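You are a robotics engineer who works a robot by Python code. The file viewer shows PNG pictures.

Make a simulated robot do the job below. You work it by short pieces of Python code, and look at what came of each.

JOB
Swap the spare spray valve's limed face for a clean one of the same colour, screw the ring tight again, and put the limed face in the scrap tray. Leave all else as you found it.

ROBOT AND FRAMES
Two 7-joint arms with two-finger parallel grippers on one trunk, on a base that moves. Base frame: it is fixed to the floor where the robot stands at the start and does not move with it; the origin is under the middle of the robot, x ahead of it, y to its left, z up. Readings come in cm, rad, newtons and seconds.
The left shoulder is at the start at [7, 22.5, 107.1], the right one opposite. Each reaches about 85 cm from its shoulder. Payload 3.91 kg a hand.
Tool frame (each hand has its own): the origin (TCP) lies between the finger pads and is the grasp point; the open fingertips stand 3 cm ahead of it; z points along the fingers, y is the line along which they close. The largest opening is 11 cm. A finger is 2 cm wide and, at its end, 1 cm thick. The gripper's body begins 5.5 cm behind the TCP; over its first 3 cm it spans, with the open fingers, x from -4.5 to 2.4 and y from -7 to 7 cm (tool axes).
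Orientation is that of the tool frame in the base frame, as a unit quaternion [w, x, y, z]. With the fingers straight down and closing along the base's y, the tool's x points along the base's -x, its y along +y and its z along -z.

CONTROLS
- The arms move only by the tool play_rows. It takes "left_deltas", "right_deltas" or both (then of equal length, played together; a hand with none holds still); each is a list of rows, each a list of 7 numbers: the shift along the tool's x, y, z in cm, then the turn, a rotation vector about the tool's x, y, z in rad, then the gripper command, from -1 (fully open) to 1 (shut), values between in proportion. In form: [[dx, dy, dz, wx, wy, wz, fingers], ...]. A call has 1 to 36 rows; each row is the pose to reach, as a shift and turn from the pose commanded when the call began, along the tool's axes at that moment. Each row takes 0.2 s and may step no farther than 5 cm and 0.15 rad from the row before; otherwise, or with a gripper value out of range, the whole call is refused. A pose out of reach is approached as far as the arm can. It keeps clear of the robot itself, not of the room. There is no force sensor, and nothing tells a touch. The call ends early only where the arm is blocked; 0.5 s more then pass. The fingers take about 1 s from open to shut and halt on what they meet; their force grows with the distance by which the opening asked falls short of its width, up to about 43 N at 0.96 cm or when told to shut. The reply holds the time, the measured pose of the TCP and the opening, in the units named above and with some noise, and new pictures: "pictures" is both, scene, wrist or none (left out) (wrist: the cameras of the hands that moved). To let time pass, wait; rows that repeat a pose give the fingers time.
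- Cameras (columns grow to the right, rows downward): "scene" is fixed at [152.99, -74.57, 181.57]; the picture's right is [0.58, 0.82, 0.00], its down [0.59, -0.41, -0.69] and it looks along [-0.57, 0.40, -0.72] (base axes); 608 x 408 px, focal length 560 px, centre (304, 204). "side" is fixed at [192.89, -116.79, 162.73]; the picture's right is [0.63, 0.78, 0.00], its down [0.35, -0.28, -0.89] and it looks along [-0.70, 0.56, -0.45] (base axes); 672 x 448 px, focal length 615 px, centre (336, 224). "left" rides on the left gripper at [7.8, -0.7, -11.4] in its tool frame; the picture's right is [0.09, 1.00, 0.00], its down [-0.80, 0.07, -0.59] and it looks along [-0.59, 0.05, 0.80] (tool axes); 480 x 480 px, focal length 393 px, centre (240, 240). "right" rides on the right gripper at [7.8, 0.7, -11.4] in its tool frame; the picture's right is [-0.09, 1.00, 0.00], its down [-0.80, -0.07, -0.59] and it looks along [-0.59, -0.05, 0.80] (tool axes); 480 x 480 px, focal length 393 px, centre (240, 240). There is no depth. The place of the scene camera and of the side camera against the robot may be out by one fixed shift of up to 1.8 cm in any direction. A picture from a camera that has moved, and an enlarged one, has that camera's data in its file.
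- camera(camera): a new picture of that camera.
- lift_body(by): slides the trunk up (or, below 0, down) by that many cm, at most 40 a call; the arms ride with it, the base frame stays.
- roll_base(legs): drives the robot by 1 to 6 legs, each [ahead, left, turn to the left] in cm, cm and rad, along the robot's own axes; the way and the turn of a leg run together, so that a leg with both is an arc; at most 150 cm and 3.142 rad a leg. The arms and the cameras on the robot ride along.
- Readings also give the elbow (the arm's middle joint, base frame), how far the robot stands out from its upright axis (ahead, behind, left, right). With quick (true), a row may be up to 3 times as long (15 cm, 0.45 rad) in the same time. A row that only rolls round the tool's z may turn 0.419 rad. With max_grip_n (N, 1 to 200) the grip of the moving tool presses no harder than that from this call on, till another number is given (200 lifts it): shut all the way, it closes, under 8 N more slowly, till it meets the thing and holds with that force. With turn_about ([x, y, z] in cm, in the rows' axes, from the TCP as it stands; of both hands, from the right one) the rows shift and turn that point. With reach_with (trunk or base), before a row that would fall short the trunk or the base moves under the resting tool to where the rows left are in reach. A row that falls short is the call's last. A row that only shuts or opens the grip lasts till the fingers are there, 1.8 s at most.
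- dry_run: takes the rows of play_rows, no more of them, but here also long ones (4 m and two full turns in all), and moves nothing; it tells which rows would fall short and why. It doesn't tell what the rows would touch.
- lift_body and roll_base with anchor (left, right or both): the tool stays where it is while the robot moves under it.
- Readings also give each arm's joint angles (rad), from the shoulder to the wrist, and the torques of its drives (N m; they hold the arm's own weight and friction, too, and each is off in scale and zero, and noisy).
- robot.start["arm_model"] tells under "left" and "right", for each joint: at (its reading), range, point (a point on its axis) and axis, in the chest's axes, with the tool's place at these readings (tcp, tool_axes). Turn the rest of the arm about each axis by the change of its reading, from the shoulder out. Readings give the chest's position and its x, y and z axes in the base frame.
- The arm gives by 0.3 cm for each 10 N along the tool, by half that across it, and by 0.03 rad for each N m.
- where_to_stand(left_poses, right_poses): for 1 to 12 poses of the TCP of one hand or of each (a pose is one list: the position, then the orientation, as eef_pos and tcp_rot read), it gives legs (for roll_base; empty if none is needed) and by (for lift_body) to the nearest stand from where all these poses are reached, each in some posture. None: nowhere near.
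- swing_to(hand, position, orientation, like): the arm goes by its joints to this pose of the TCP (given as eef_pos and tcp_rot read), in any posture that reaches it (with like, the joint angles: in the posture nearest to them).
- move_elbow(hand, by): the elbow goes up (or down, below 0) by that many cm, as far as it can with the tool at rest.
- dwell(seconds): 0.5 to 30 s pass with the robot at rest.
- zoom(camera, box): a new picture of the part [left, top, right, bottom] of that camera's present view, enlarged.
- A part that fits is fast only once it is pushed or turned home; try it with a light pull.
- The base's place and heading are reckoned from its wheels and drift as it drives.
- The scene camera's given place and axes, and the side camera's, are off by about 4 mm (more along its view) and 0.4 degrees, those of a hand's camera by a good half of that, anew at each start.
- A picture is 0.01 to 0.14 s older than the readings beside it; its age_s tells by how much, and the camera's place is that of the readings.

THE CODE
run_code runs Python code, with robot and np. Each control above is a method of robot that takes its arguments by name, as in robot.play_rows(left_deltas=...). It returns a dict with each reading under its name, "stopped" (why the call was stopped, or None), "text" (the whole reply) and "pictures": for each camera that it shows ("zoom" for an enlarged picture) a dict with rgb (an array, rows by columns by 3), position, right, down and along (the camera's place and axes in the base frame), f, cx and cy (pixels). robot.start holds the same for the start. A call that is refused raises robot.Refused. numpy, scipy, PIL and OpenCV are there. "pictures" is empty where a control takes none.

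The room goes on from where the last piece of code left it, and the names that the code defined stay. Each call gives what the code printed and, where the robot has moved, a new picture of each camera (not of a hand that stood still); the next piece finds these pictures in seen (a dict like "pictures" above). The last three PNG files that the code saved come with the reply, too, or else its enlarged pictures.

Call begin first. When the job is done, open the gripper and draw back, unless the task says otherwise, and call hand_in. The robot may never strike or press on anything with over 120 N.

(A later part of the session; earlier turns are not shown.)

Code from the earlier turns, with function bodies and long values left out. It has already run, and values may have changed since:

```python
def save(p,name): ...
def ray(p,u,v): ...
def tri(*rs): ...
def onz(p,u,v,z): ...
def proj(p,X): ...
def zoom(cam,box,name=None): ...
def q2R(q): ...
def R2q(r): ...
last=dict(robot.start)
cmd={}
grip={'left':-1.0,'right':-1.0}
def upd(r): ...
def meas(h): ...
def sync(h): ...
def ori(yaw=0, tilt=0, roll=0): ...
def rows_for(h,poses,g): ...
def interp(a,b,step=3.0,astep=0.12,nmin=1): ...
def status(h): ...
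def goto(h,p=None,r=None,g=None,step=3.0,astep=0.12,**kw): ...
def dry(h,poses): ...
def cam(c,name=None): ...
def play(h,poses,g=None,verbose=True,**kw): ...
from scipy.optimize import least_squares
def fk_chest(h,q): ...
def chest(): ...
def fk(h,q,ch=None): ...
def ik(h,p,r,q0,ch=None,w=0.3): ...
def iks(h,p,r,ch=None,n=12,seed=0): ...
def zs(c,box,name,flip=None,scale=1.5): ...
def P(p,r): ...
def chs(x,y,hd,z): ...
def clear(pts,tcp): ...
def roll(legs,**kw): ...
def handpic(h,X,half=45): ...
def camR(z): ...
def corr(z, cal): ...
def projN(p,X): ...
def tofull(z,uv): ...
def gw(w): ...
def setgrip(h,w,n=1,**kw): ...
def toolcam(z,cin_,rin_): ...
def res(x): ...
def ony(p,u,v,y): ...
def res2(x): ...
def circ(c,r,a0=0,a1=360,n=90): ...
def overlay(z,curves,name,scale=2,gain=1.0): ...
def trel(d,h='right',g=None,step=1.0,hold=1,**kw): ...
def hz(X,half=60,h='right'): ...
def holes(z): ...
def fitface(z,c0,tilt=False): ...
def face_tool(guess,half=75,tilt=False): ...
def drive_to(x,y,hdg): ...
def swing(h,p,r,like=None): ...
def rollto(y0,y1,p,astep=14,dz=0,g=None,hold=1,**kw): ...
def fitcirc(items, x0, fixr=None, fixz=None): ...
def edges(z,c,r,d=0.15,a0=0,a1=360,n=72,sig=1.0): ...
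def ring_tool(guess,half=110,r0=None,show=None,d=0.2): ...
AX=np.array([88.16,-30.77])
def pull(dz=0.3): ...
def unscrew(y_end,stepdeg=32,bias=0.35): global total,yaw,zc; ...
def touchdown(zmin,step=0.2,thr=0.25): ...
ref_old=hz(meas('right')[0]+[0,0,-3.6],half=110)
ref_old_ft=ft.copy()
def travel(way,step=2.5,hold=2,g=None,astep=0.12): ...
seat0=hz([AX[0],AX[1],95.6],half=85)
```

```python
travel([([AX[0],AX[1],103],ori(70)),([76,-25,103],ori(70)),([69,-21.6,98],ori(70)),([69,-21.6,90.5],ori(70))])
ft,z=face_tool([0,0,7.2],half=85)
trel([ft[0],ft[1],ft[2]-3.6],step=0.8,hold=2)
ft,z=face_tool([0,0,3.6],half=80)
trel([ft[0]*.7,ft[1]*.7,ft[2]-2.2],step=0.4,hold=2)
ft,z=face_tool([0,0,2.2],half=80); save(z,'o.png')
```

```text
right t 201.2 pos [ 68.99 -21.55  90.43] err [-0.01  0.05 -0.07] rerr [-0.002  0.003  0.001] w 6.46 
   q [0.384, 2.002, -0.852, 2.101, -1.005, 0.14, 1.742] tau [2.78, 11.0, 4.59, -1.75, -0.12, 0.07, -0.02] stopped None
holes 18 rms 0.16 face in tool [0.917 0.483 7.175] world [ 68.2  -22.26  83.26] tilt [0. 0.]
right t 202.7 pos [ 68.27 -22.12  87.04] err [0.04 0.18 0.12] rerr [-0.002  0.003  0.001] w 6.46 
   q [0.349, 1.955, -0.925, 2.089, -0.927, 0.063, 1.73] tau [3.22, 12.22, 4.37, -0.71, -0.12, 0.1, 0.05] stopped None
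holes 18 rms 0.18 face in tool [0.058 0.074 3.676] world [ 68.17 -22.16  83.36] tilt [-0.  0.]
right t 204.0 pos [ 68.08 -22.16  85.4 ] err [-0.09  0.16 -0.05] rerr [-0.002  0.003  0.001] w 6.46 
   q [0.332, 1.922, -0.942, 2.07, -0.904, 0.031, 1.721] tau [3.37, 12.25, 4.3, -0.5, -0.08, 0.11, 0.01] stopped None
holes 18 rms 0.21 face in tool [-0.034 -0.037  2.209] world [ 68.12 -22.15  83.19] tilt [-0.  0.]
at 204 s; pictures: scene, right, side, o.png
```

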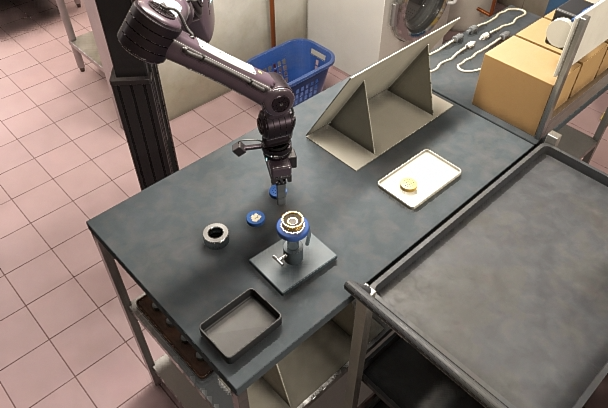

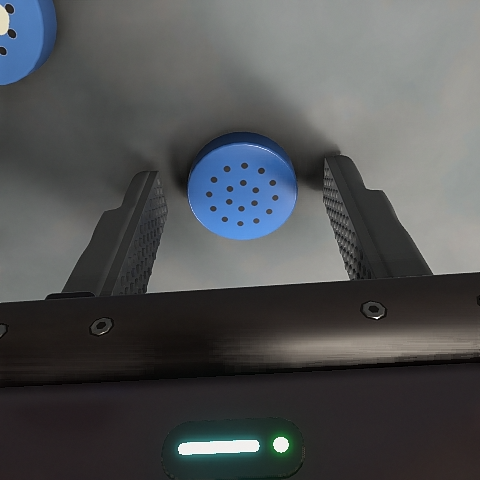

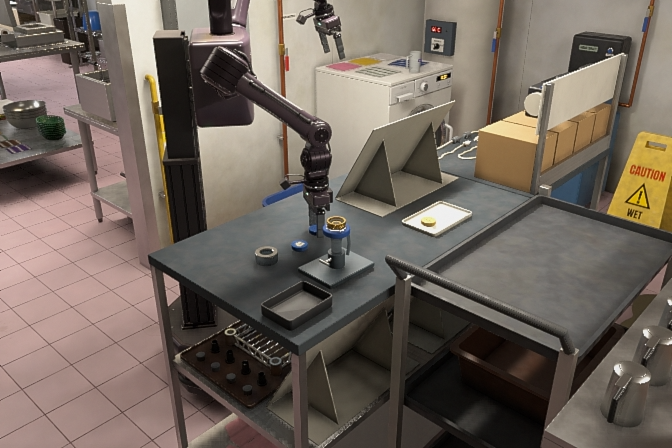

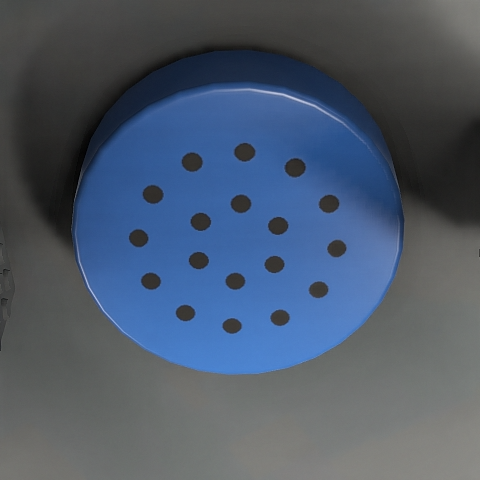

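```python
play('right',[cmd['right']]*2,g=1.0,max_grip_n=15)
trel([0,0,-2],step=0.7)
ft,z=face_tool([0,0,2.2],half=80,tilt=True)
travel([([68.2,-22.3,99],ori(70)),([76,-25,103],ori(70)),([88.17,-30.7,103],ori(70)),([88.17,-30.7,100.6],ori(70))],hold=3)
ft,z=face_tool([0,0,2.2],half=80)
# model of rim and collar from the empty-seat picture
x=np.array([88.16,-30.66,95.85,1.97])
for dd in(0.08,0.06):
    uv=edges(seat0,x[:3],x[3],d=dd); x,e=fitcirc([(seat0,uv)],x,fixz=95.85)
print('inner rim',x,e); SEAT=x.copy()
# the camera is on the side 250 deg
uv=edges(seat0,[SEAT[0],SEAT[1],94.35],2.55,d=0.12,a0=170,a1=330,n=50)
def f(x): 
    W=np.array([onz(seat0,u,v,x[0]) for u,v in uv]); return np.linalg.norm(W[:,:2]-SEAT[:2],axis=1)-x[1]
s=least_squares(f,[94.35,2.55],loss='soft_l1',f_scale=0.01);COL=s.x;print('collar z,r',COL,np.median(np.abs(s.fun)))
def collar_tool(z,guess):
    p,r=z['tcp'];x=np.r_[guess,COL[1]]; ya=np.degrees(np.arctan2(*(z['position']-p)[[1,0]]))
    for dd in(0.2,0.1,0.06):
        uv=edges(z,x[:3],x[3],d=dd,a0=ya-85,a1=ya+85,n=60)
        x,e=fitcirc([(z,uv)],x,fixr=COL[1])
    t=r.inv().apply(x[:3]-p);print('collar in tool',t.round(3),'world',x[:3].round(2),round(e,3),len(uv));return t,x
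t_old,_=collar_tool(ref_old,[88.18,-30.55,94.3]);print('old face - collar',ref_old_ft-t_old)
z=hz([88.17,-30.7,95.5],half=110);t,x=collar_tool(z,[SEAT[0],SEAT[1],COL[0]]);print('face - collar',ft-t)
overlay(z,[circ(x[:3],x[3]),circ(x[:3]+[0,0,95.85-COL[0]],SEAT[3])],'o.png')
```

```text
right t 206.6 pos [ 68.06 -22.15  85.43] err [-0.11  0.17 -0.02] rerr [-0.005  0.004  0.001] w 4.22 
   q [0.332, 1.92, -0.939, 2.07, -0.909, 0.033, 1.721] tau [2.97, 11.49, 4.35, -0.83, -0.06, 0.08, -0.01] stopped None
right t 207.6 pos [ 68.12 -22.26  87.67] err [-0.05  0.06  0.22] rerr [-0.005  0.004  0.001] w 4.22 
   q [0.358, 1.97, -0.918, 2.101, -0.937, 0.077, 1.735] tau [3.17, 11.36, 4.35, -1.06, -0.12, 0.11, -0.05] stopped None
holes 18 rms 0.23 face in tool [-0.03  -0.013  2.218] world [ 68.13 -22.25  85.45] tilt [-0.005  0.008]
right t 211.5 pos [ 88.54 -30.74 100.63] err [ 0.37 -0.04  0.03] rerr [-0.005  0.004  0.001] w 4.22 
   q [-0.007, 2.079, -0.609, 1.307, -1.105, 0.644, 1.162] tau [4.04, 16.99, 4.05, -5.14, -0.03, 0.07, -0.05] stopped None
holes 18 rms 0.24 face in tool [-0.046 -0.015  2.249] world [ 88.56 -30.71  98.38] tilt [-0.  0.]
inner rim [ 88.17094785 -30.64471469  95.85         1.95821968] 0.0161013318573634
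collar z,r [94.12429177  2.47294685] 0.04408846028340796
collar in tool [ 0.075 -0.065  4.835] world [ 88.18 -30.69  94.29] 0.015 49
old face - collar [-0.15327314  0.06346857 -2.70916441]
collar in tool [-0.009  0.269  6.311] world [ 88.27 -30.67  94.32] 0.008 56
face - collar [-0.03740409 -0.28378135 -4.06257294]
at 212 s; pictures: scene, right, side, o.png
```

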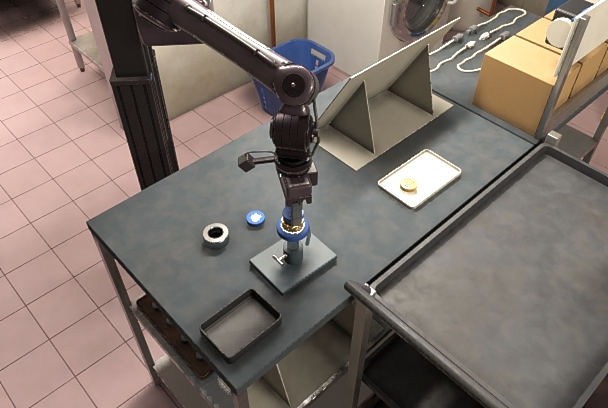

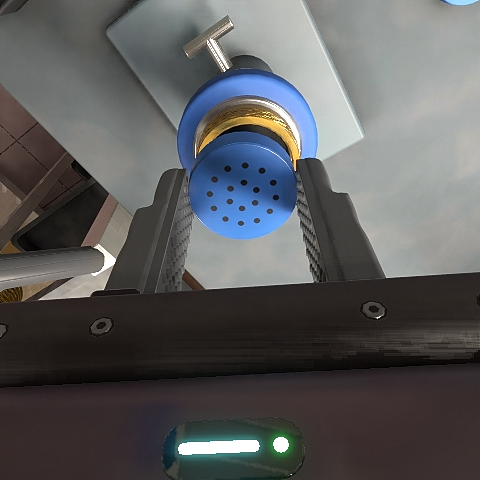

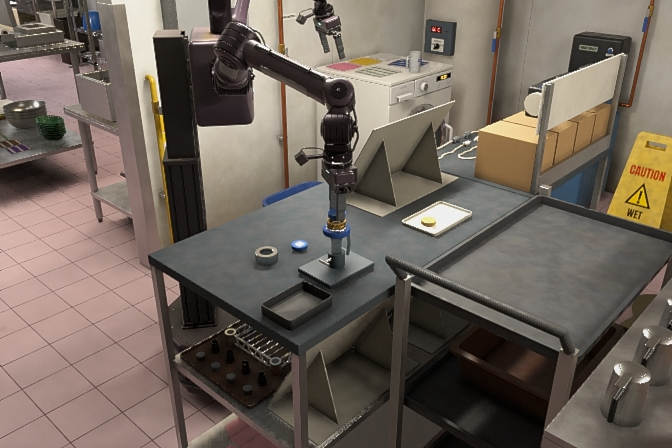

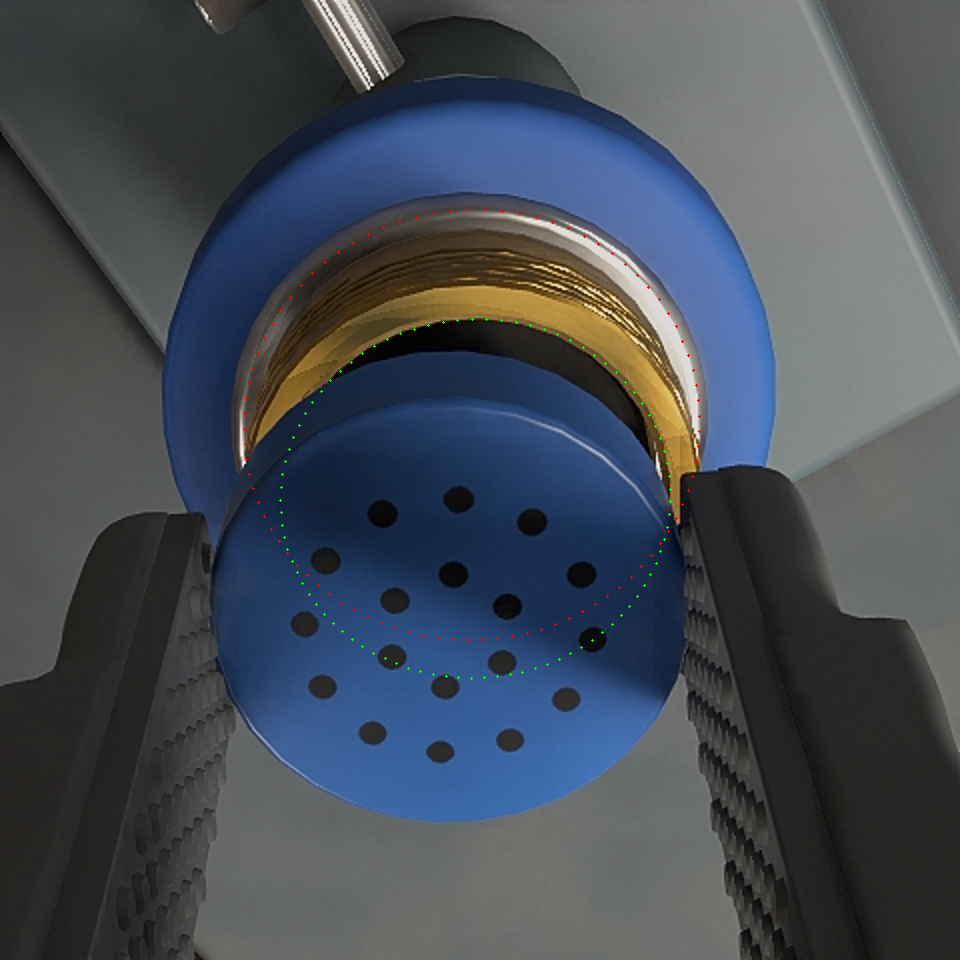

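```python
def blueify(z):
    o=dict(z);im=z['rgb'].astype(np.float32);b=(im[...,2]-im[...,0])/(im[...,2]+im[...,0]+10)
    o['rgb']=np.repeat((np.clip(b,0.0,0.3)*600)[...,None],3,2);return o
zb=blueify(seat0)
uv=edges(zb,[SEAT[0],SEAT[1],94.2],2.56,d=0.15,a0=165,a1=335,n=60)
s=least_squares(f,[94.2,2.56],loss='soft_l1',f_scale=0.01);COL=s.x;print('collar z,r',COL,np.median(np.abs(s.fun)))
def collar_tool(z,guess,span=85):
    p,r=z['tcp'];x=np.r_[guess,COL[1]]; ya=np.degrees(np.arctan2(*(z['position']-p)[[1,0]]));zb=blueify(z)
    for dd in(0.25,0.1,0.06):
        uv=edges(zb,x[:3],x[3],d=dd,a0=ya-span,a1=ya+span,n=60)
        x,e=fitcirc([(z,uv)],x,fixr=COL[1])
    t=r.inv().apply(x[:3]-p);print('collar in tool',t.round(3),'world',x[:3].round(2),round(e,3),len(uv));return t,x
t_old,_=collar_tool(ref_old,[88.18,-30.55,94.2]);print('old face - collar',ref_old_ft-t_old)
t,x=collar_tool(z,[SEAT[0]+.1,SEAT[1],COL[0]]);print('face - collar',ft-t)
def seatcheck(show=None):
    z=hz([88.17,-30.7,95.5],half=110);t,x=collar_tool(z,[SEAT[0],SEAT[1],COL[0]]);print('face - collar',(ft-t).round(3))
    if show: overlay(z,[circ(x[:3],x[3]),circ(x[:3]+[0,0,95.85-COL[0]],SEAT[3])],show)
    return ft-t
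d=ft-t
trel([-d[0]*.7,-d[1]*.7,0.5],step=0.3,hold=2)
d=seatcheck('o.png')
```

```text
collar z,r [94.24499016  2.60675018] 0.0308176642282183
collar in tool [-1.10e-01 -2.00e-03  5.06e+00] world [ 88.18 -30.5   94.06] 0.006 60
old face - collar [ 3.13413973e-02  9.24212046e-04 -2.93450251e+00]
collar in tool [-0.026  0.233  6.409] world [ 88.31 -30.67  94.22] 0.006 60
face - collar [-0.02045426 -0.24806534 -4.15990394]
right t 213.1 pos [ 88.12 -30.63  99.99] err [ 0.12  0.02 -0.11] rerr [-0.005  0.004  0.001] w 4.22 
   q [0.012, 2.072, -0.621, 1.325, -1.1, 0.627, 1.173] tau [4.43, 17.37, 3.88, -4.75, -0.01, 0.03, 0.03] stopped None
collar in tool [-0.067 -0.062  5.926] world [ 88.18 -30.62  94.06] 0.006 60
face - collar [ 0.021  0.047 -3.677]
at 213 s; pictures: scene, right, side, o.png
```

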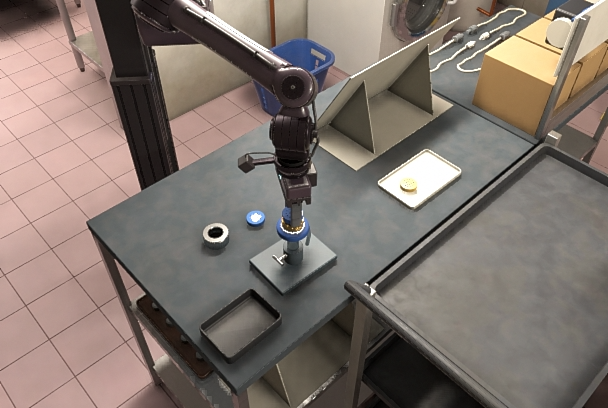

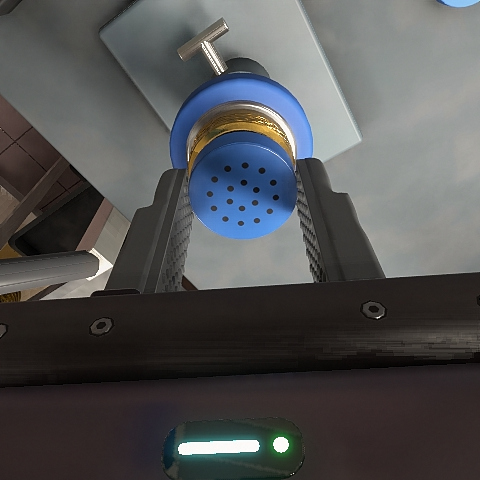

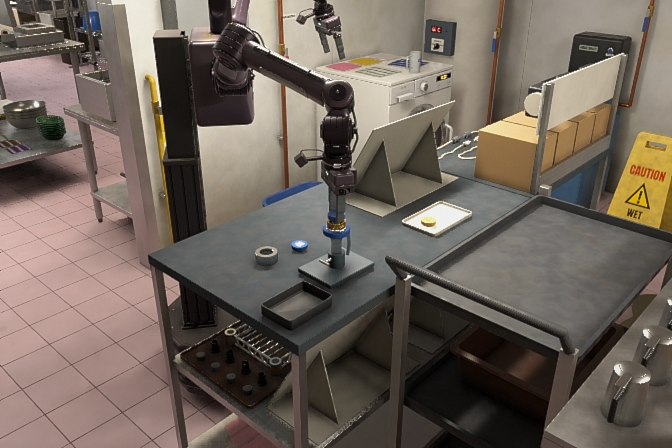

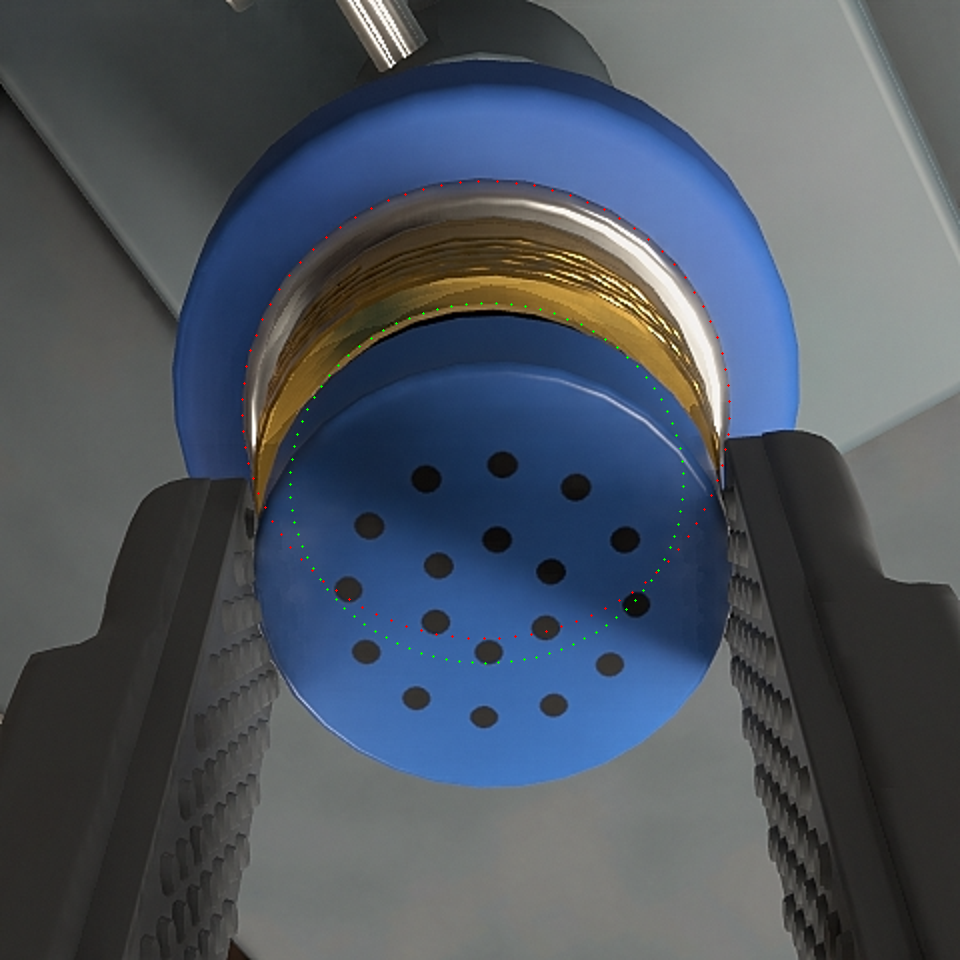

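```python
goal=ref_old_ft-t_old
for i in range(6):
    e=d-goal
    if e[2]>-0.04: break
    lat=-e[:2]*0.5
    trel([lat[0],lat[1],min(0.25,-e[2]+0.08)],step=0.13,hold=2)
    ft,z=face_tool([0,0,2.24],half=80)
    d=seatcheck('o.png')
    if last['right_eef_pos'][2]-cmd['right'][0][2]>0.3: break
zs('side',[305,190,372,240],'s.png',scale=1);
```

```text
right t 214.0 pos [ 88.06 -30.59  99.68] err [ 0.04  0.08 -0.17] rerr [-0.005  0.004  0.001] w 4.22 
   q [0.021, 2.066, -0.63, 1.332, -1.096, 0.62, 1.176] tau [4.08, 17.16, 3.99, -4.98, -0.09, 0.09, -0.01] stopped None
holes 18 rms 0.24 face in tool [-0.047 -0.015  2.25 ] world [ 88.08 -30.56  97.43] tilt [-0.  0.]
collar in tool [-0.143 -0.15   5.615] world [ 88.23 -30.54  94.06] 0.005 60
face - collar [ 0.096  0.135 -3.365]
right t 215.1 pos [ 88.09 -30.57  99.65] err [-0.01  0.09  0.05] rerr [-0.005  0.004  0.001] w 4.22 
   q [0.017, 2.066, -0.627, 1.33, -1.096, 0.62, 1.176] tau [4.3, 16.92, 3.97, -5.01, -0.07, 0.09, 0.0] stopped None
holes 18 rms 0.24 face in tool [-0.046 -0.015  2.249] world [ 88.11 -30.54  97.4 ] tilt [-0.  0.]
collar in tool [-0.098 -0.128  5.554] world [ 88.22 -30.55  94.1 ] 0.004 60
face - collar [ 0.052  0.113 -3.305]
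right t 216.0 pos [ 88.28 -30.81  99.43] err [ 0.13 -0.14  0.08] rerr [-0.003  0.005  0.001] w 4.22 
   q [0.019, 2.059, -0.632, 1.326, -1.089, 0.616, 1.175] tau [4.18, 17.32, 3.35, -4.63, -0.3, -0.04, 0.01] stopped None
holes 18 rms 0.25 face in tool [-0.044 -0.015  2.246] world [ 88.3  -30.78  97.18] tilt [-0.  0.]
collar in tool [-0.148 -0.029  5.183] world [ 88.33 -30.7   94.25] 0.004 60
face - collar [ 0.103  0.015 -2.937]
at 216 s; pictures: scene, right, side, o.png, s.png
```

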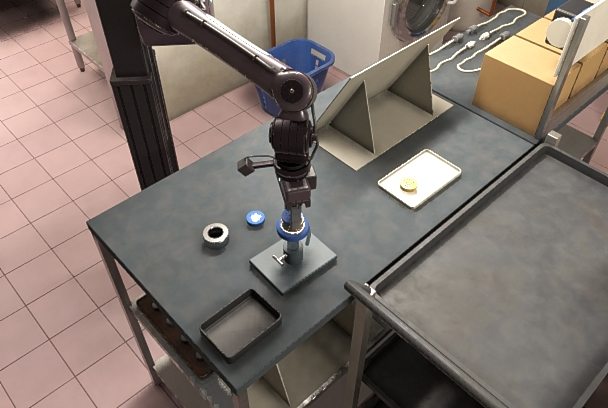

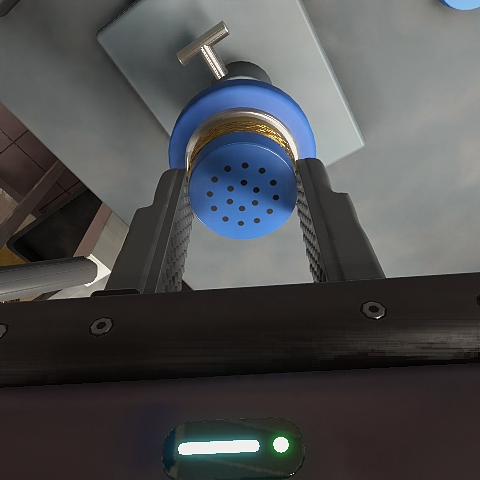

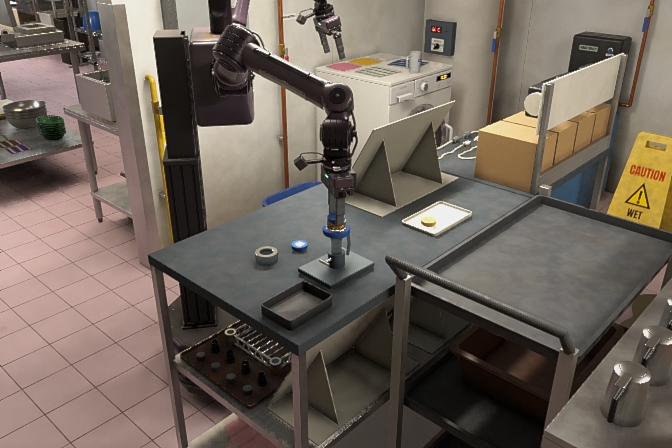

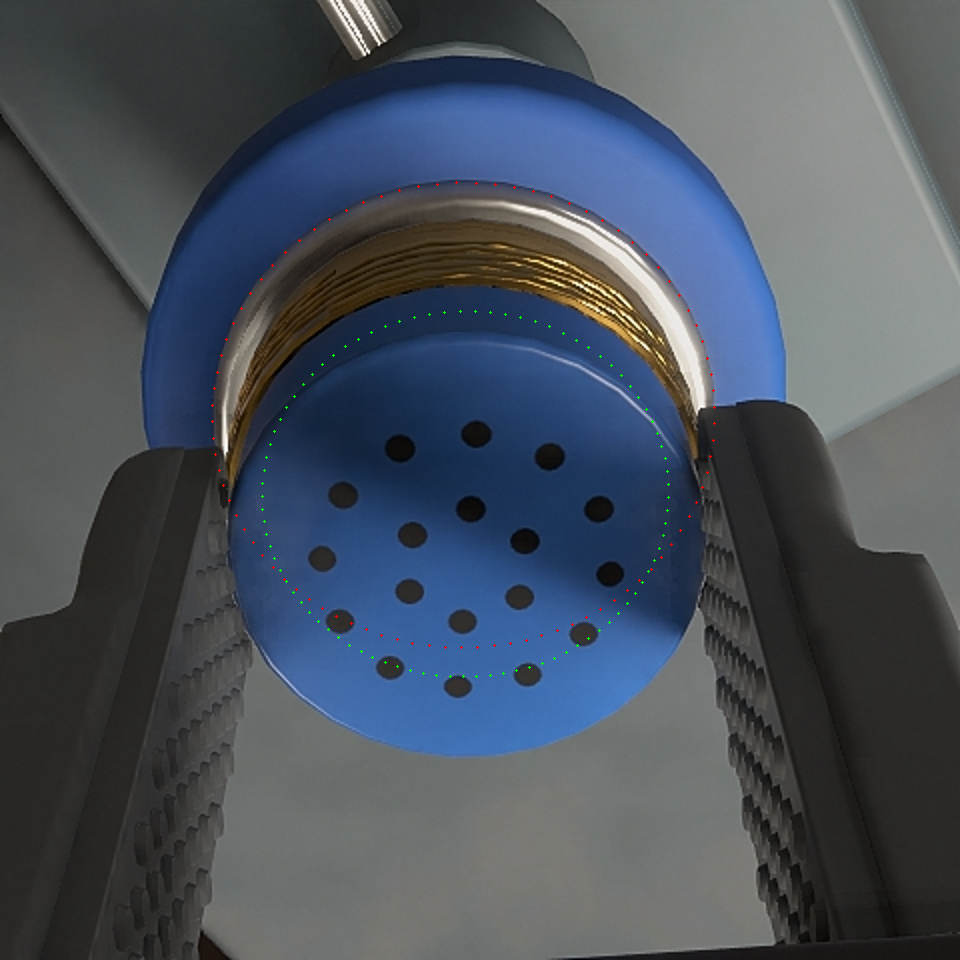

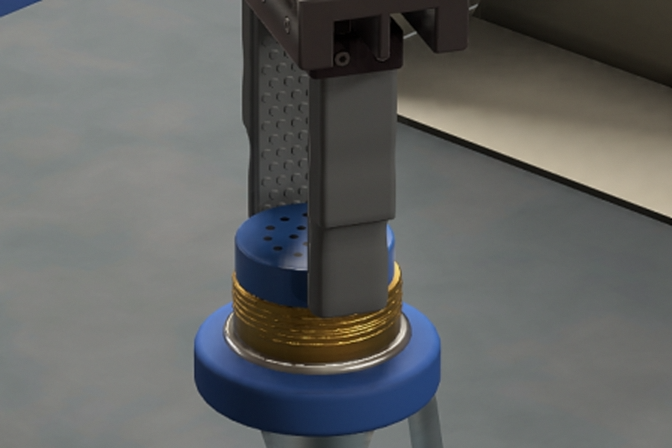

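```python
trel([-0.1,0,0.15],step=0.1,hold=2)
ft,z=face_tool([0,0,2.24],half=80);d=seatcheck()
trel([0,0,-0.12],step=0.1,hold=1)
setgrip('right',6.5,n=2)
ft,z=face_tool([0,0,2.24],half=80,tilt=True);ft,z=face_tool([0,0,2.24],half=80);d=seatcheck('o.png')
trel([0,0,-4.5],step=1)
zs('side',[305,190,372,240],'s.png');
```

```text
right t 216.9 pos [ 88.21 -30.59  99.26] err [ 0.02 -0.02  0.06] rerr [-0.005  0.004  0.001] w 4.22 
   q [0.005, 2.056, -0.62, 1.321, -1.091, 0.614, 1.176] tau [3.54, 15.58, 4.01, -4.55, 0.08, 0.14, -0.05] stopped None
holes 18 rms 0.24 face in tool [-0.047 -0.015  2.25 ] world [ 88.23 -30.56  97.01] tilt [-0.  0.]
collar in tool [-0.054 -0.007  5.153] world [ 88.22 -30.57  94.11] 0.005 60
face - collar [ 0.008 -0.008 -2.903]
right t 217.7 pos [ 88.17 -30.55  99.26] err [-0.02  0.02 -0.06] rerr [-0.005  0.004  0.001] w 4.22 
   q [0.012, 2.058, -0.623, 1.326, -1.093, 0.613, 1.176] tau [4.23, 16.87, 3.69, -4.06, -0.06, 0.12, 0.03] stopped None
right t 218.7 pos [ 88.18 -30.56  99.31] err [-0.01  0.01 -0.01] rerr [-0.001  0.002  0.001] w 6.49 
   q [0.017, 2.058, -0.628, 1.326, -1.091, 0.613, 1.176] tau [4.37, 17.26, 3.81, -4.84, -0.03, 0.08, -0.04] stopped None
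holes 18 rms 0.19 face in tool [-0.027 -0.02   2.273] world [ 88.2  -30.54  97.04] tilt [-0.003  0.004]
holes 18 rms 0.21 face in tool [-0.036 -0.02   2.29 ] world [ 88.21 -30.54  97.02] tilt [-0.  0.]
collar in tool [-0.012 -0.049  5.228] world [ 88.22 -30.57  94.08] 0.004 60
face - collar [-0.024  0.028 -2.938]
right t 220.1 pos [ 88.37 -30.52 104.04] err [0.18 0.05 0.22] rerr [-0.001  0.002  0.001] w 6.49 
   q [0.016, 2.138, -0.597, 1.312, -1.159, 0.691, 1.14] tau [3.83, 16.52, 3.88, -5.32, -0.07, 0.11, 0.0] stopped None
at 220 s; pictures: scene, right, side, o.png, s.png
```

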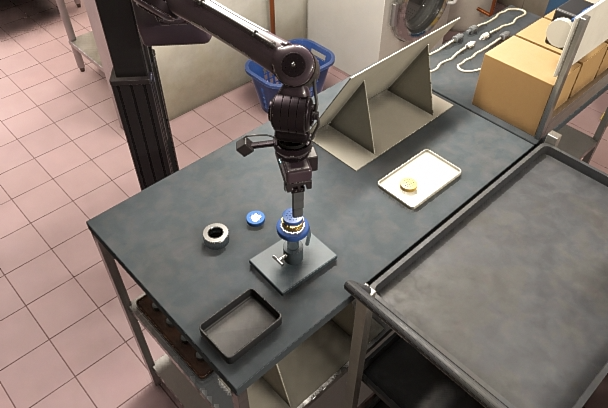

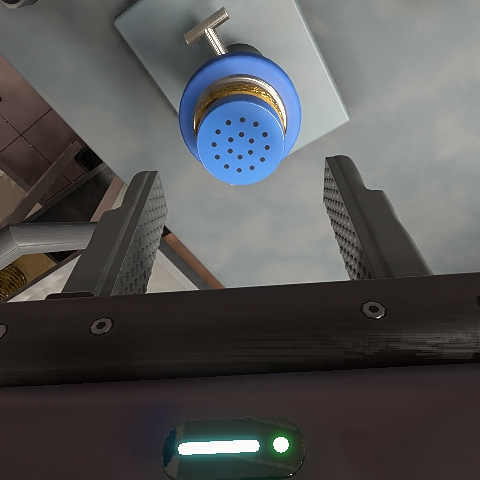

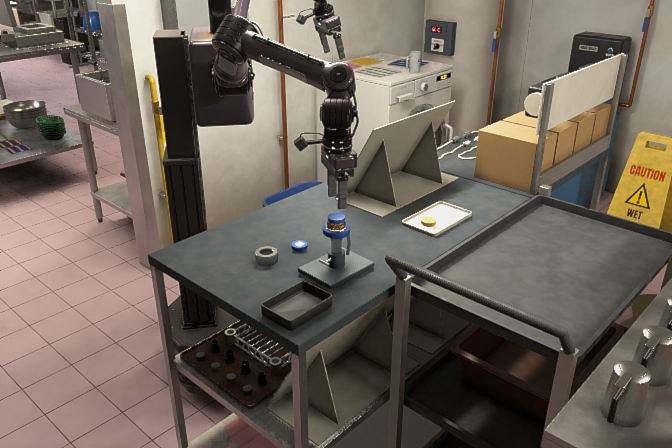

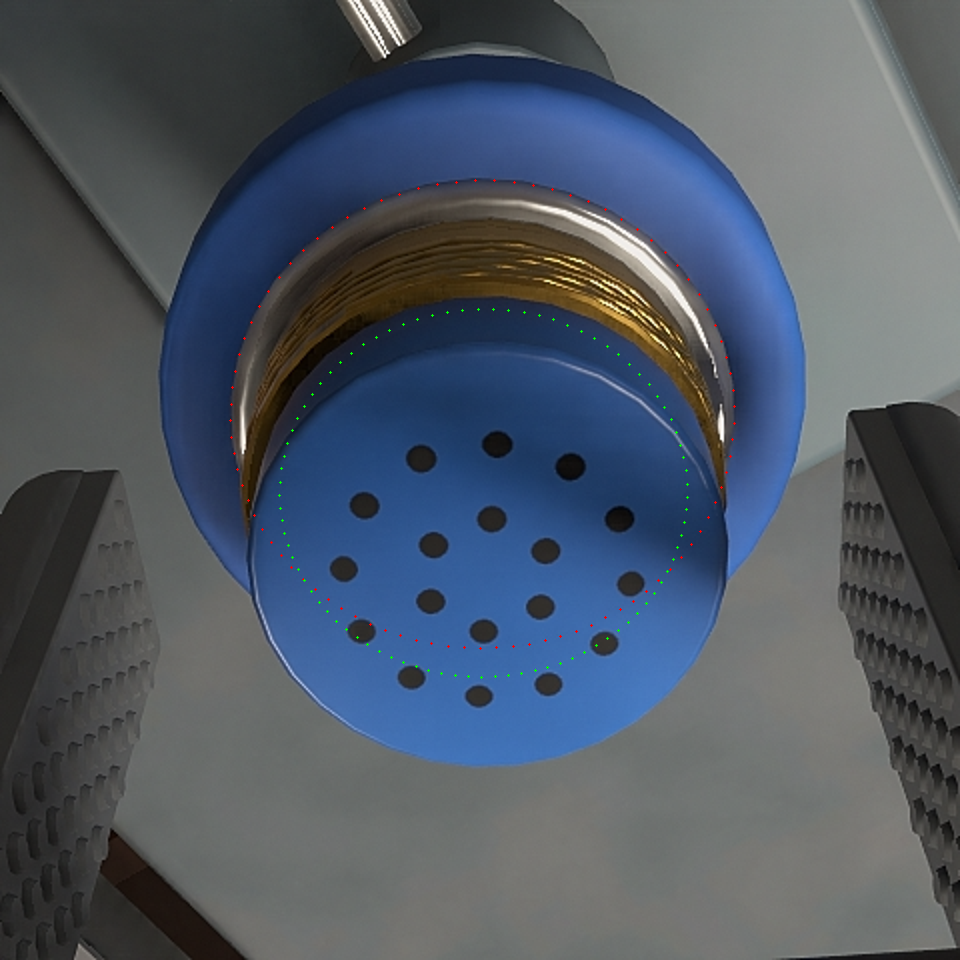

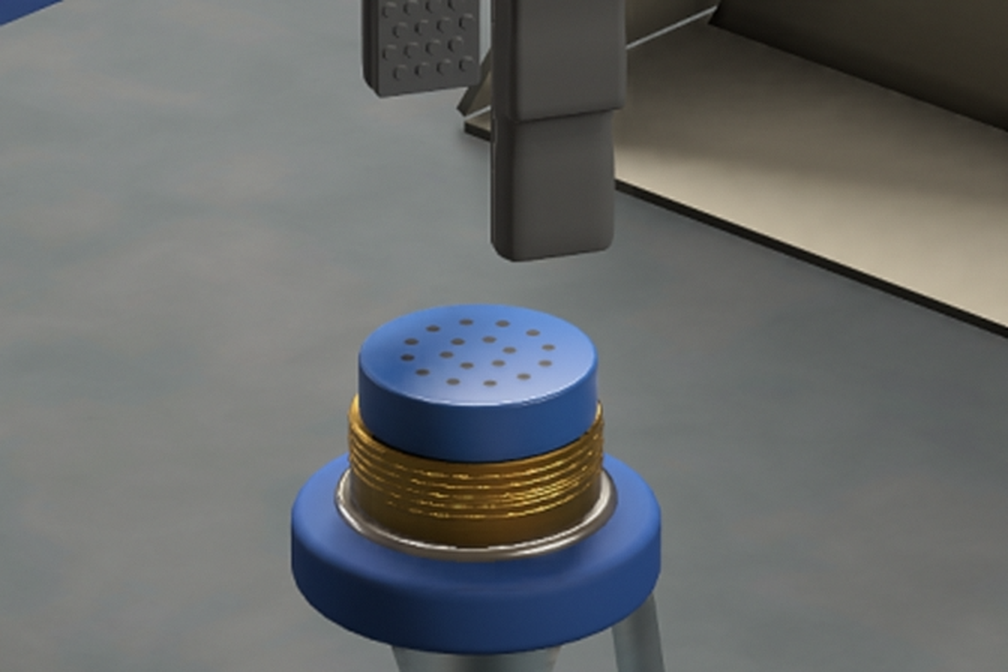

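```python
travel([([76,-40,103.5],ori(70)),([73.1,-41.9,98],ori(70)),([73.1,-41.9,89.5],ori(70))],g=gw(8.0))
t,z=ring_tool([0,0,4.95])
trel([t[0],t[1],t[2]-2.0],step=0.8,hold=2)
t,z=ring_tool([0,0,2.0])
trel([t[0]*.7,t[1]*.7,t[2]-0.88],step=0.4,hold=2)
t,z=ring_tool([0,0,0.88],show='o.png')
```

```text
right t 224.1 pos [ 73.03 -41.75  89.63] err [-0.07  0.15  0.13] rerr [-0.001  0.002  0.001] w 7.99 
   q [0.73, 2.271, -1.531, 1.899, -0.801, 0.284, 1.183] tau [-1.18, 10.35, 4.11, -3.06, -0.14, 0.05, 0.03] stopped None
ring in tool [ 0.227 -0.063  5.032] world [ 73.   -41.99  84.6 ] res 0.009 72
right t 225.5 pos [ 73.15 -42.22  86.52] err [ 0.07 -0.09  0.05] rerr [-0.001  0.002  0.001] w 7.99 
   q [0.738, 2.204, -1.613, 1.855, -0.731, 0.246, 1.182] tau [-0.65, 11.33, 3.85, -2.3, -0.1, 0.06, 0.01] stopped None
ring in tool [-0.173  0.111  1.966] world [ 73.1  -42.02  84.55] res 0.013 72
right t 226.6 pos [ 73.1  -42.13  85.38] err [ 0.05 -0.14 -0.  ] rerr [-0.001  0.002  0.001] w 7.99 
   q [0.74, 2.176, -1.637, 1.841, -0.709, 0.234, 1.185] tau [-0.56, 10.88, 3.57, -2.44, -0.03, 0.06, -0.02] stopped None
ring in tool [-0.162  0.119  0.91 ] world [ 73.04 -41.94  84.47] res 0.009 72
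at 227 s; pictures: scene, right, side, o.png
```

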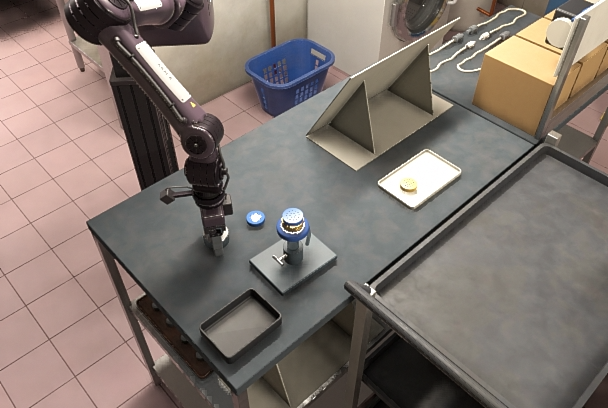

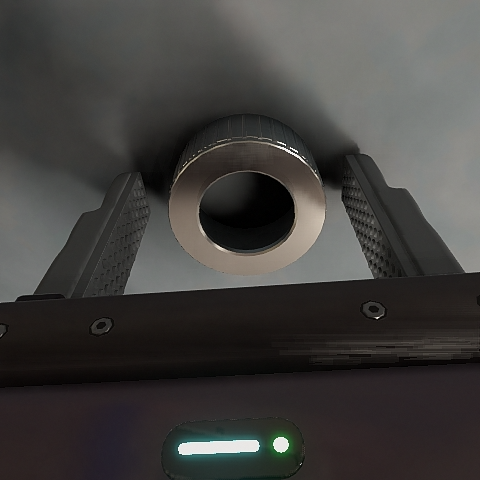

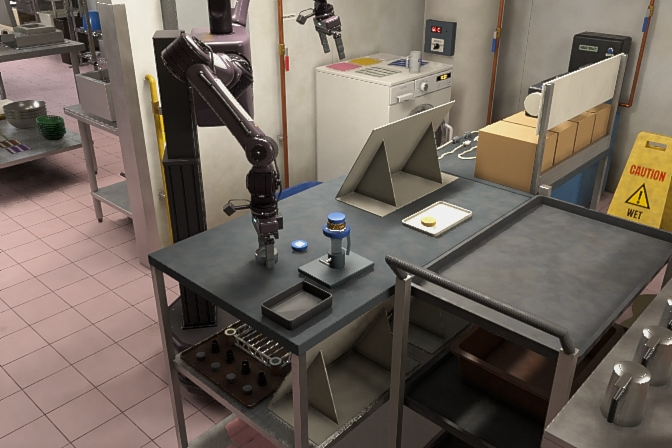

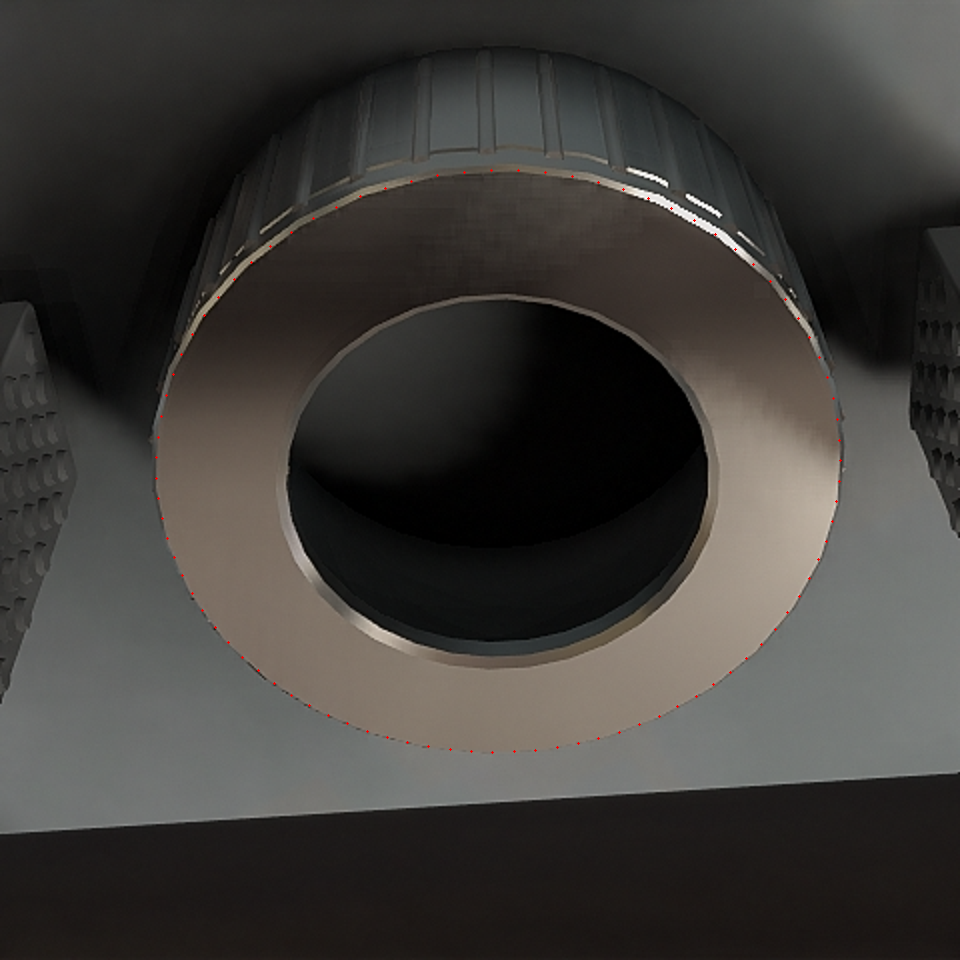

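```python
trel([-0.12,0.09,0],hold=2)
t,z=ring_tool([0,0,0.88])
play('right',[cmd['right']]*2,g=1.0,max_grip_n=200)
trel([0,0,-2],step=0.7)
t,z=ring_tool([0,0,0.88])
AX=np.array([88.18,-30.70])
travel([([73,-42,103.5],ori(70)),([AX[0],AX[1],103.5],ori(70))])
r=rollto(70,340,[AX[0],AX[1],103.5],astep=15,hold=2);yaw=340
goto('right',[AX[0],AX[1],101.8],step=0.5);play('right',[cmd['right']]*2)
rt,z=ring_tool([0,0,0.88])
def ringcheck(show=None,span=70):
    z=hz([88.17,-30.7,95.5],half=110);t,x=collar_tool(z,[SEAT[0],SEAT[1],COL[0]],span=span);print('ring - collar',(rt-t).round(3))
    if show: overlay(z,[circ(x[:3],x[3])],show)
    return rt-t
d=ringcheck('o.png')
zs('side',[305,190,372,240],'s.png',scale=1);
```

```text
right t 227.3 pos [ 73.13 -41.92  85.47] err [ 0.12 -0.07  0.09] rerr [-0.001  0.002  0.001] w 7.99 
   q [0.74, 2.176, -1.634, 1.848, -0.71, 0.229, 1.19] tau [-0.74, 10.47, 3.66, -2.5, -0.04, 0.12, -0.06] stopped None
ring in tool [-0.013 -0.085  0.912] world [ 73.21 -41.94  84.56] res 0.011 72
right t 228.7 pos [ 73.01 -41.86  85.43] err [ 0.   -0.01  0.05] rerr [-0.001  0.004 -0.001] w 5.72 
   q [0.74, 2.176, -1.637, 1.847, -0.709, 0.232, 1.19] tau [-0.75, 10.94, 3.73, -2.34, 0.05, 0.1, -0.05] stopped None
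right t 229.7 pos [ 72.98 -41.87  87.35] err [-0.03 -0.02 -0.03] rerr [ 0.001  0.006 -0.001] w 5.72 
   q [0.733, 2.225, -1.59, 1.876, -0.745, 0.257, 1.187] tau [-1.17, 10.61, 4.0, -2.82, -0.12, 0.16, -0.07] stopped None
ring in tool [-0.004 -0.009  0.811] world [ 72.99 -41.87  86.54] res 0.013 70
right t 233.4 pos [ 88.23 -30.74 103.69] err [ 0.05 -0.04  0.19] rerr [ 0.002  0.004 -0.001] w 5.72 
   q [0.037, 2.098, -0.567, 1.279, -1.22, 0.654, 1.093] tau [3.94, 17.18, 4.32, -5.34, 0.04, 0.14, 0.02] stopped None
right t 237.8 pos [ 88.37 -30.69 103.5 ] err [0.19 0.01 0.  ] rerr [-0.001  0.004 -0.003] w 5.72 
   q [-0.529, 2.56, -1.138, 1.452, 0.443, 0.916, -2.548] tau [6.1, 12.79, -1.33, -7.04, -0.12, 0.14, 0.04] stopped None
right t 239.1 pos [ 88.27 -30.71 101.72] err [ 0.09 -0.01 -0.08] rerr [ 0.001  0.004 -0.005] w 5.72 
   q [-0.559, 2.534, -1.117, 1.449, 0.436, 0.883, -2.548] tau [5.67, 12.89, -1.16, -7.32, -0.1, 0.03, -0.02] stopped None
right t 239.5 pos [ 88.28 -30.7  101.73] err [ 0.1   0.   -0.07] rerr [ 0.001  0.004 -0.005] w 5.72 
   q [-0.559, 2.536, -1.117, 1.449, 0.436, 0.883, -2.548] tau [5.95, 13.15, -1.31, -7.14, -0.02, 0.12, -0.01] stopped None
ring in tool [-0.009 -0.02   0.818] world [ 88.28 -30.72 100.91] res 0.011 69
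collar in tool [-0.127 -0.039  7.885] world [ 88.35 -30.78  93.84] 0.006 60
ring - collar [ 0.118  0.019 -7.067]
at 240 s; pictures: scene, right, side, o.png, s.png
```

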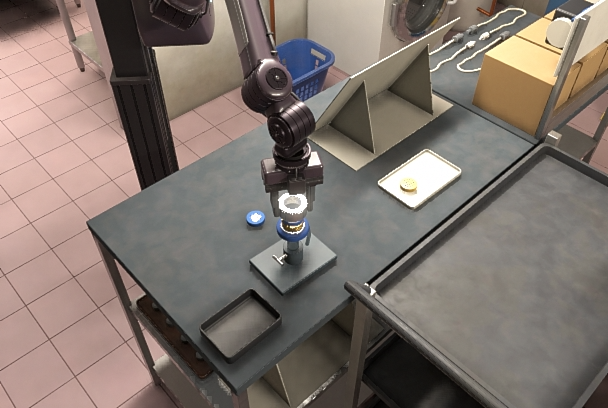

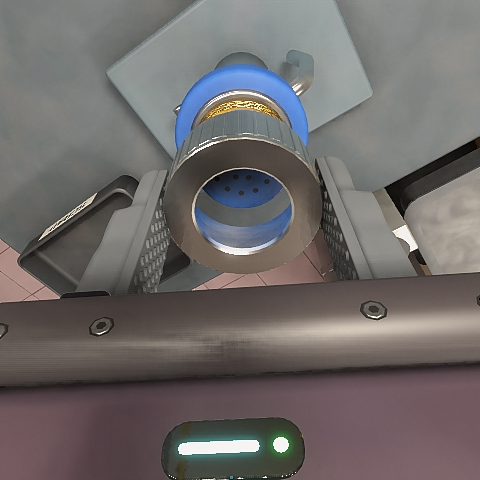

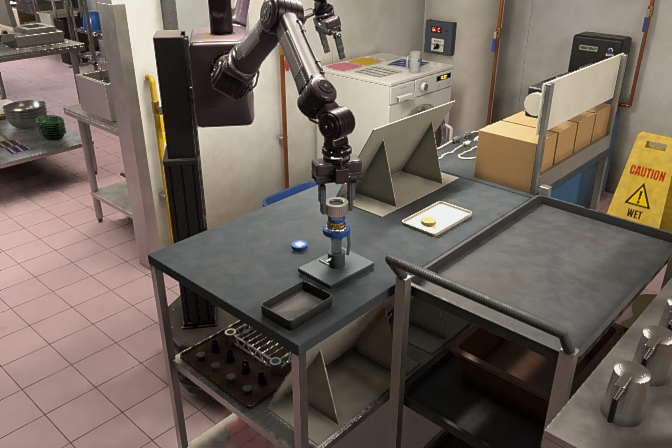

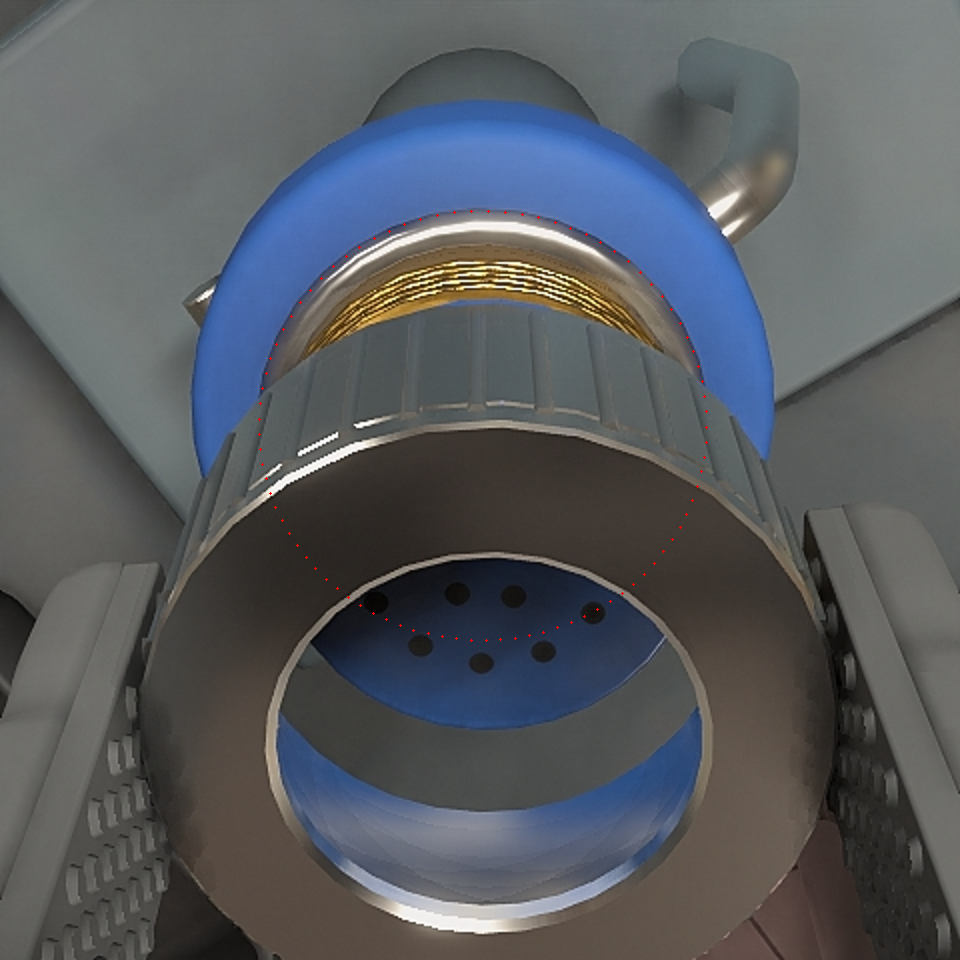

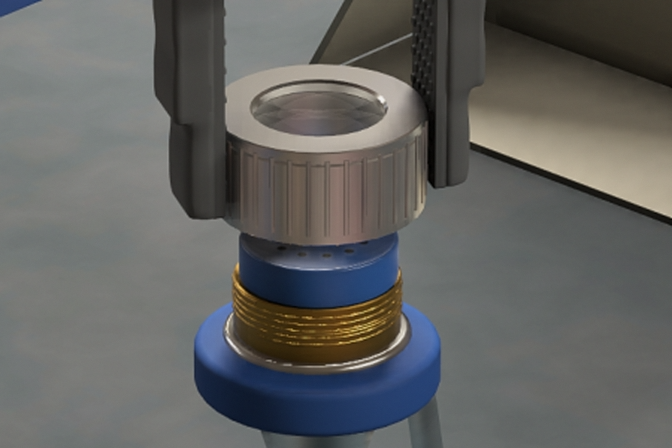

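```python
for zt in (101.0,100.5,100.0,99.5,99.2,99.0,98.8):
    goto('right',[AX[0],AX[1],zt],step=0.17,verbose=False);play('right',[cmd['right']]*1)
    if last['right_eef_pos'][2]-zt>0.33: print('held up');break
rt,z=ring_tool([0,0,0.82]);save(z,'o.png')
zs('side',[305,195,372,245],'s.png',scale=1);
```

```text
right t 241.7 pos [ 88.11 -30.8  101.1 ] err [-0.07 -0.1   0.1 ] rerr [ 0.001  0.004 -0.005] w 5.72 
   q [-0.569, 2.529, -1.112, 1.454, 0.435, 0.869, -2.55] tau [5.81, 12.45, -1.27, -7.24, -0.02, 0.13, 0.01] stopped None
right t 242.9 pos [ 88.36 -30.9  100.62] err [ 0.18 -0.2   0.12] rerr [ 0.001  0.004 -0.005] w 5.72 
   q [-0.579, 2.519, -1.105, 1.449, 0.433, 0.86, -2.552] tau [6.2, 12.57, -1.4, -6.91, -0.03, 0.1, -0.04] stopped None
right t 244.3 pos [ 88.24 -30.71 100.13] err [ 0.06 -0.01  0.13] rerr [ 0.001  0.004 -0.005] w 5.72 
   q [-0.586, 2.513, -1.1, 1.449, 0.431, 0.852, -2.553] tau [5.87, 12.82, -1.35, -6.77, -0.03, 0.1, -0.01] stopped None
right t 245.5 pos [ 88.18 -30.76  99.57] err [ 0.   -0.06  0.07] rerr [ 0.001  0.004 -0.005] w 5.72 
   q [-0.597, 2.506, -1.094, 1.449, 0.429, 0.841, -2.555] tau [6.0, 13.2, -1.37, -6.79, -0.02, 0.1, -0.01] stopped None
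right t 246.5 pos [ 88.16 -30.84  99.29] err [-0.02 -0.14  0.09] rerr [ 0.001  0.004 -0.005] w 5.72 
   q [-0.604, 2.501, -1.089, 1.447, 0.428, 0.836, -2.553] tau [6.18, 13.25, -1.39, -6.73, -0.02, 0.12, -0.01] stopped None
right t 247.8 pos [ 88.24 -30.78  99.17] err [ 0.06 -0.08  0.17] rerr [-0.004  0.003  0.003] w 5.72 
   q [-0.611, 2.506, -1.086, 1.45, 0.428, 0.829, -2.56] tau [6.4, 12.26, -1.31, -6.89, 0.08, 0.11, -0.01] stopped None
right t 248.7 pos [ 88.28 -30.69  98.93] err [0.1  0.01 0.13] rerr [-0.002  0.     0.001] w 5.72 
   q [-0.613, 2.501, -1.086, 1.45, 0.428, 0.826, -2.56] tau [5.32, 13.09, -0.87, -6.22, -0.12, 0.2, 0.04] stopped None
ring in tool [-0.012 -0.022  0.825] world [ 88.28 -30.72  98.1 ] res 0.011 71
at 249 s; pictures: scene, right, side, o.png, s.png
```

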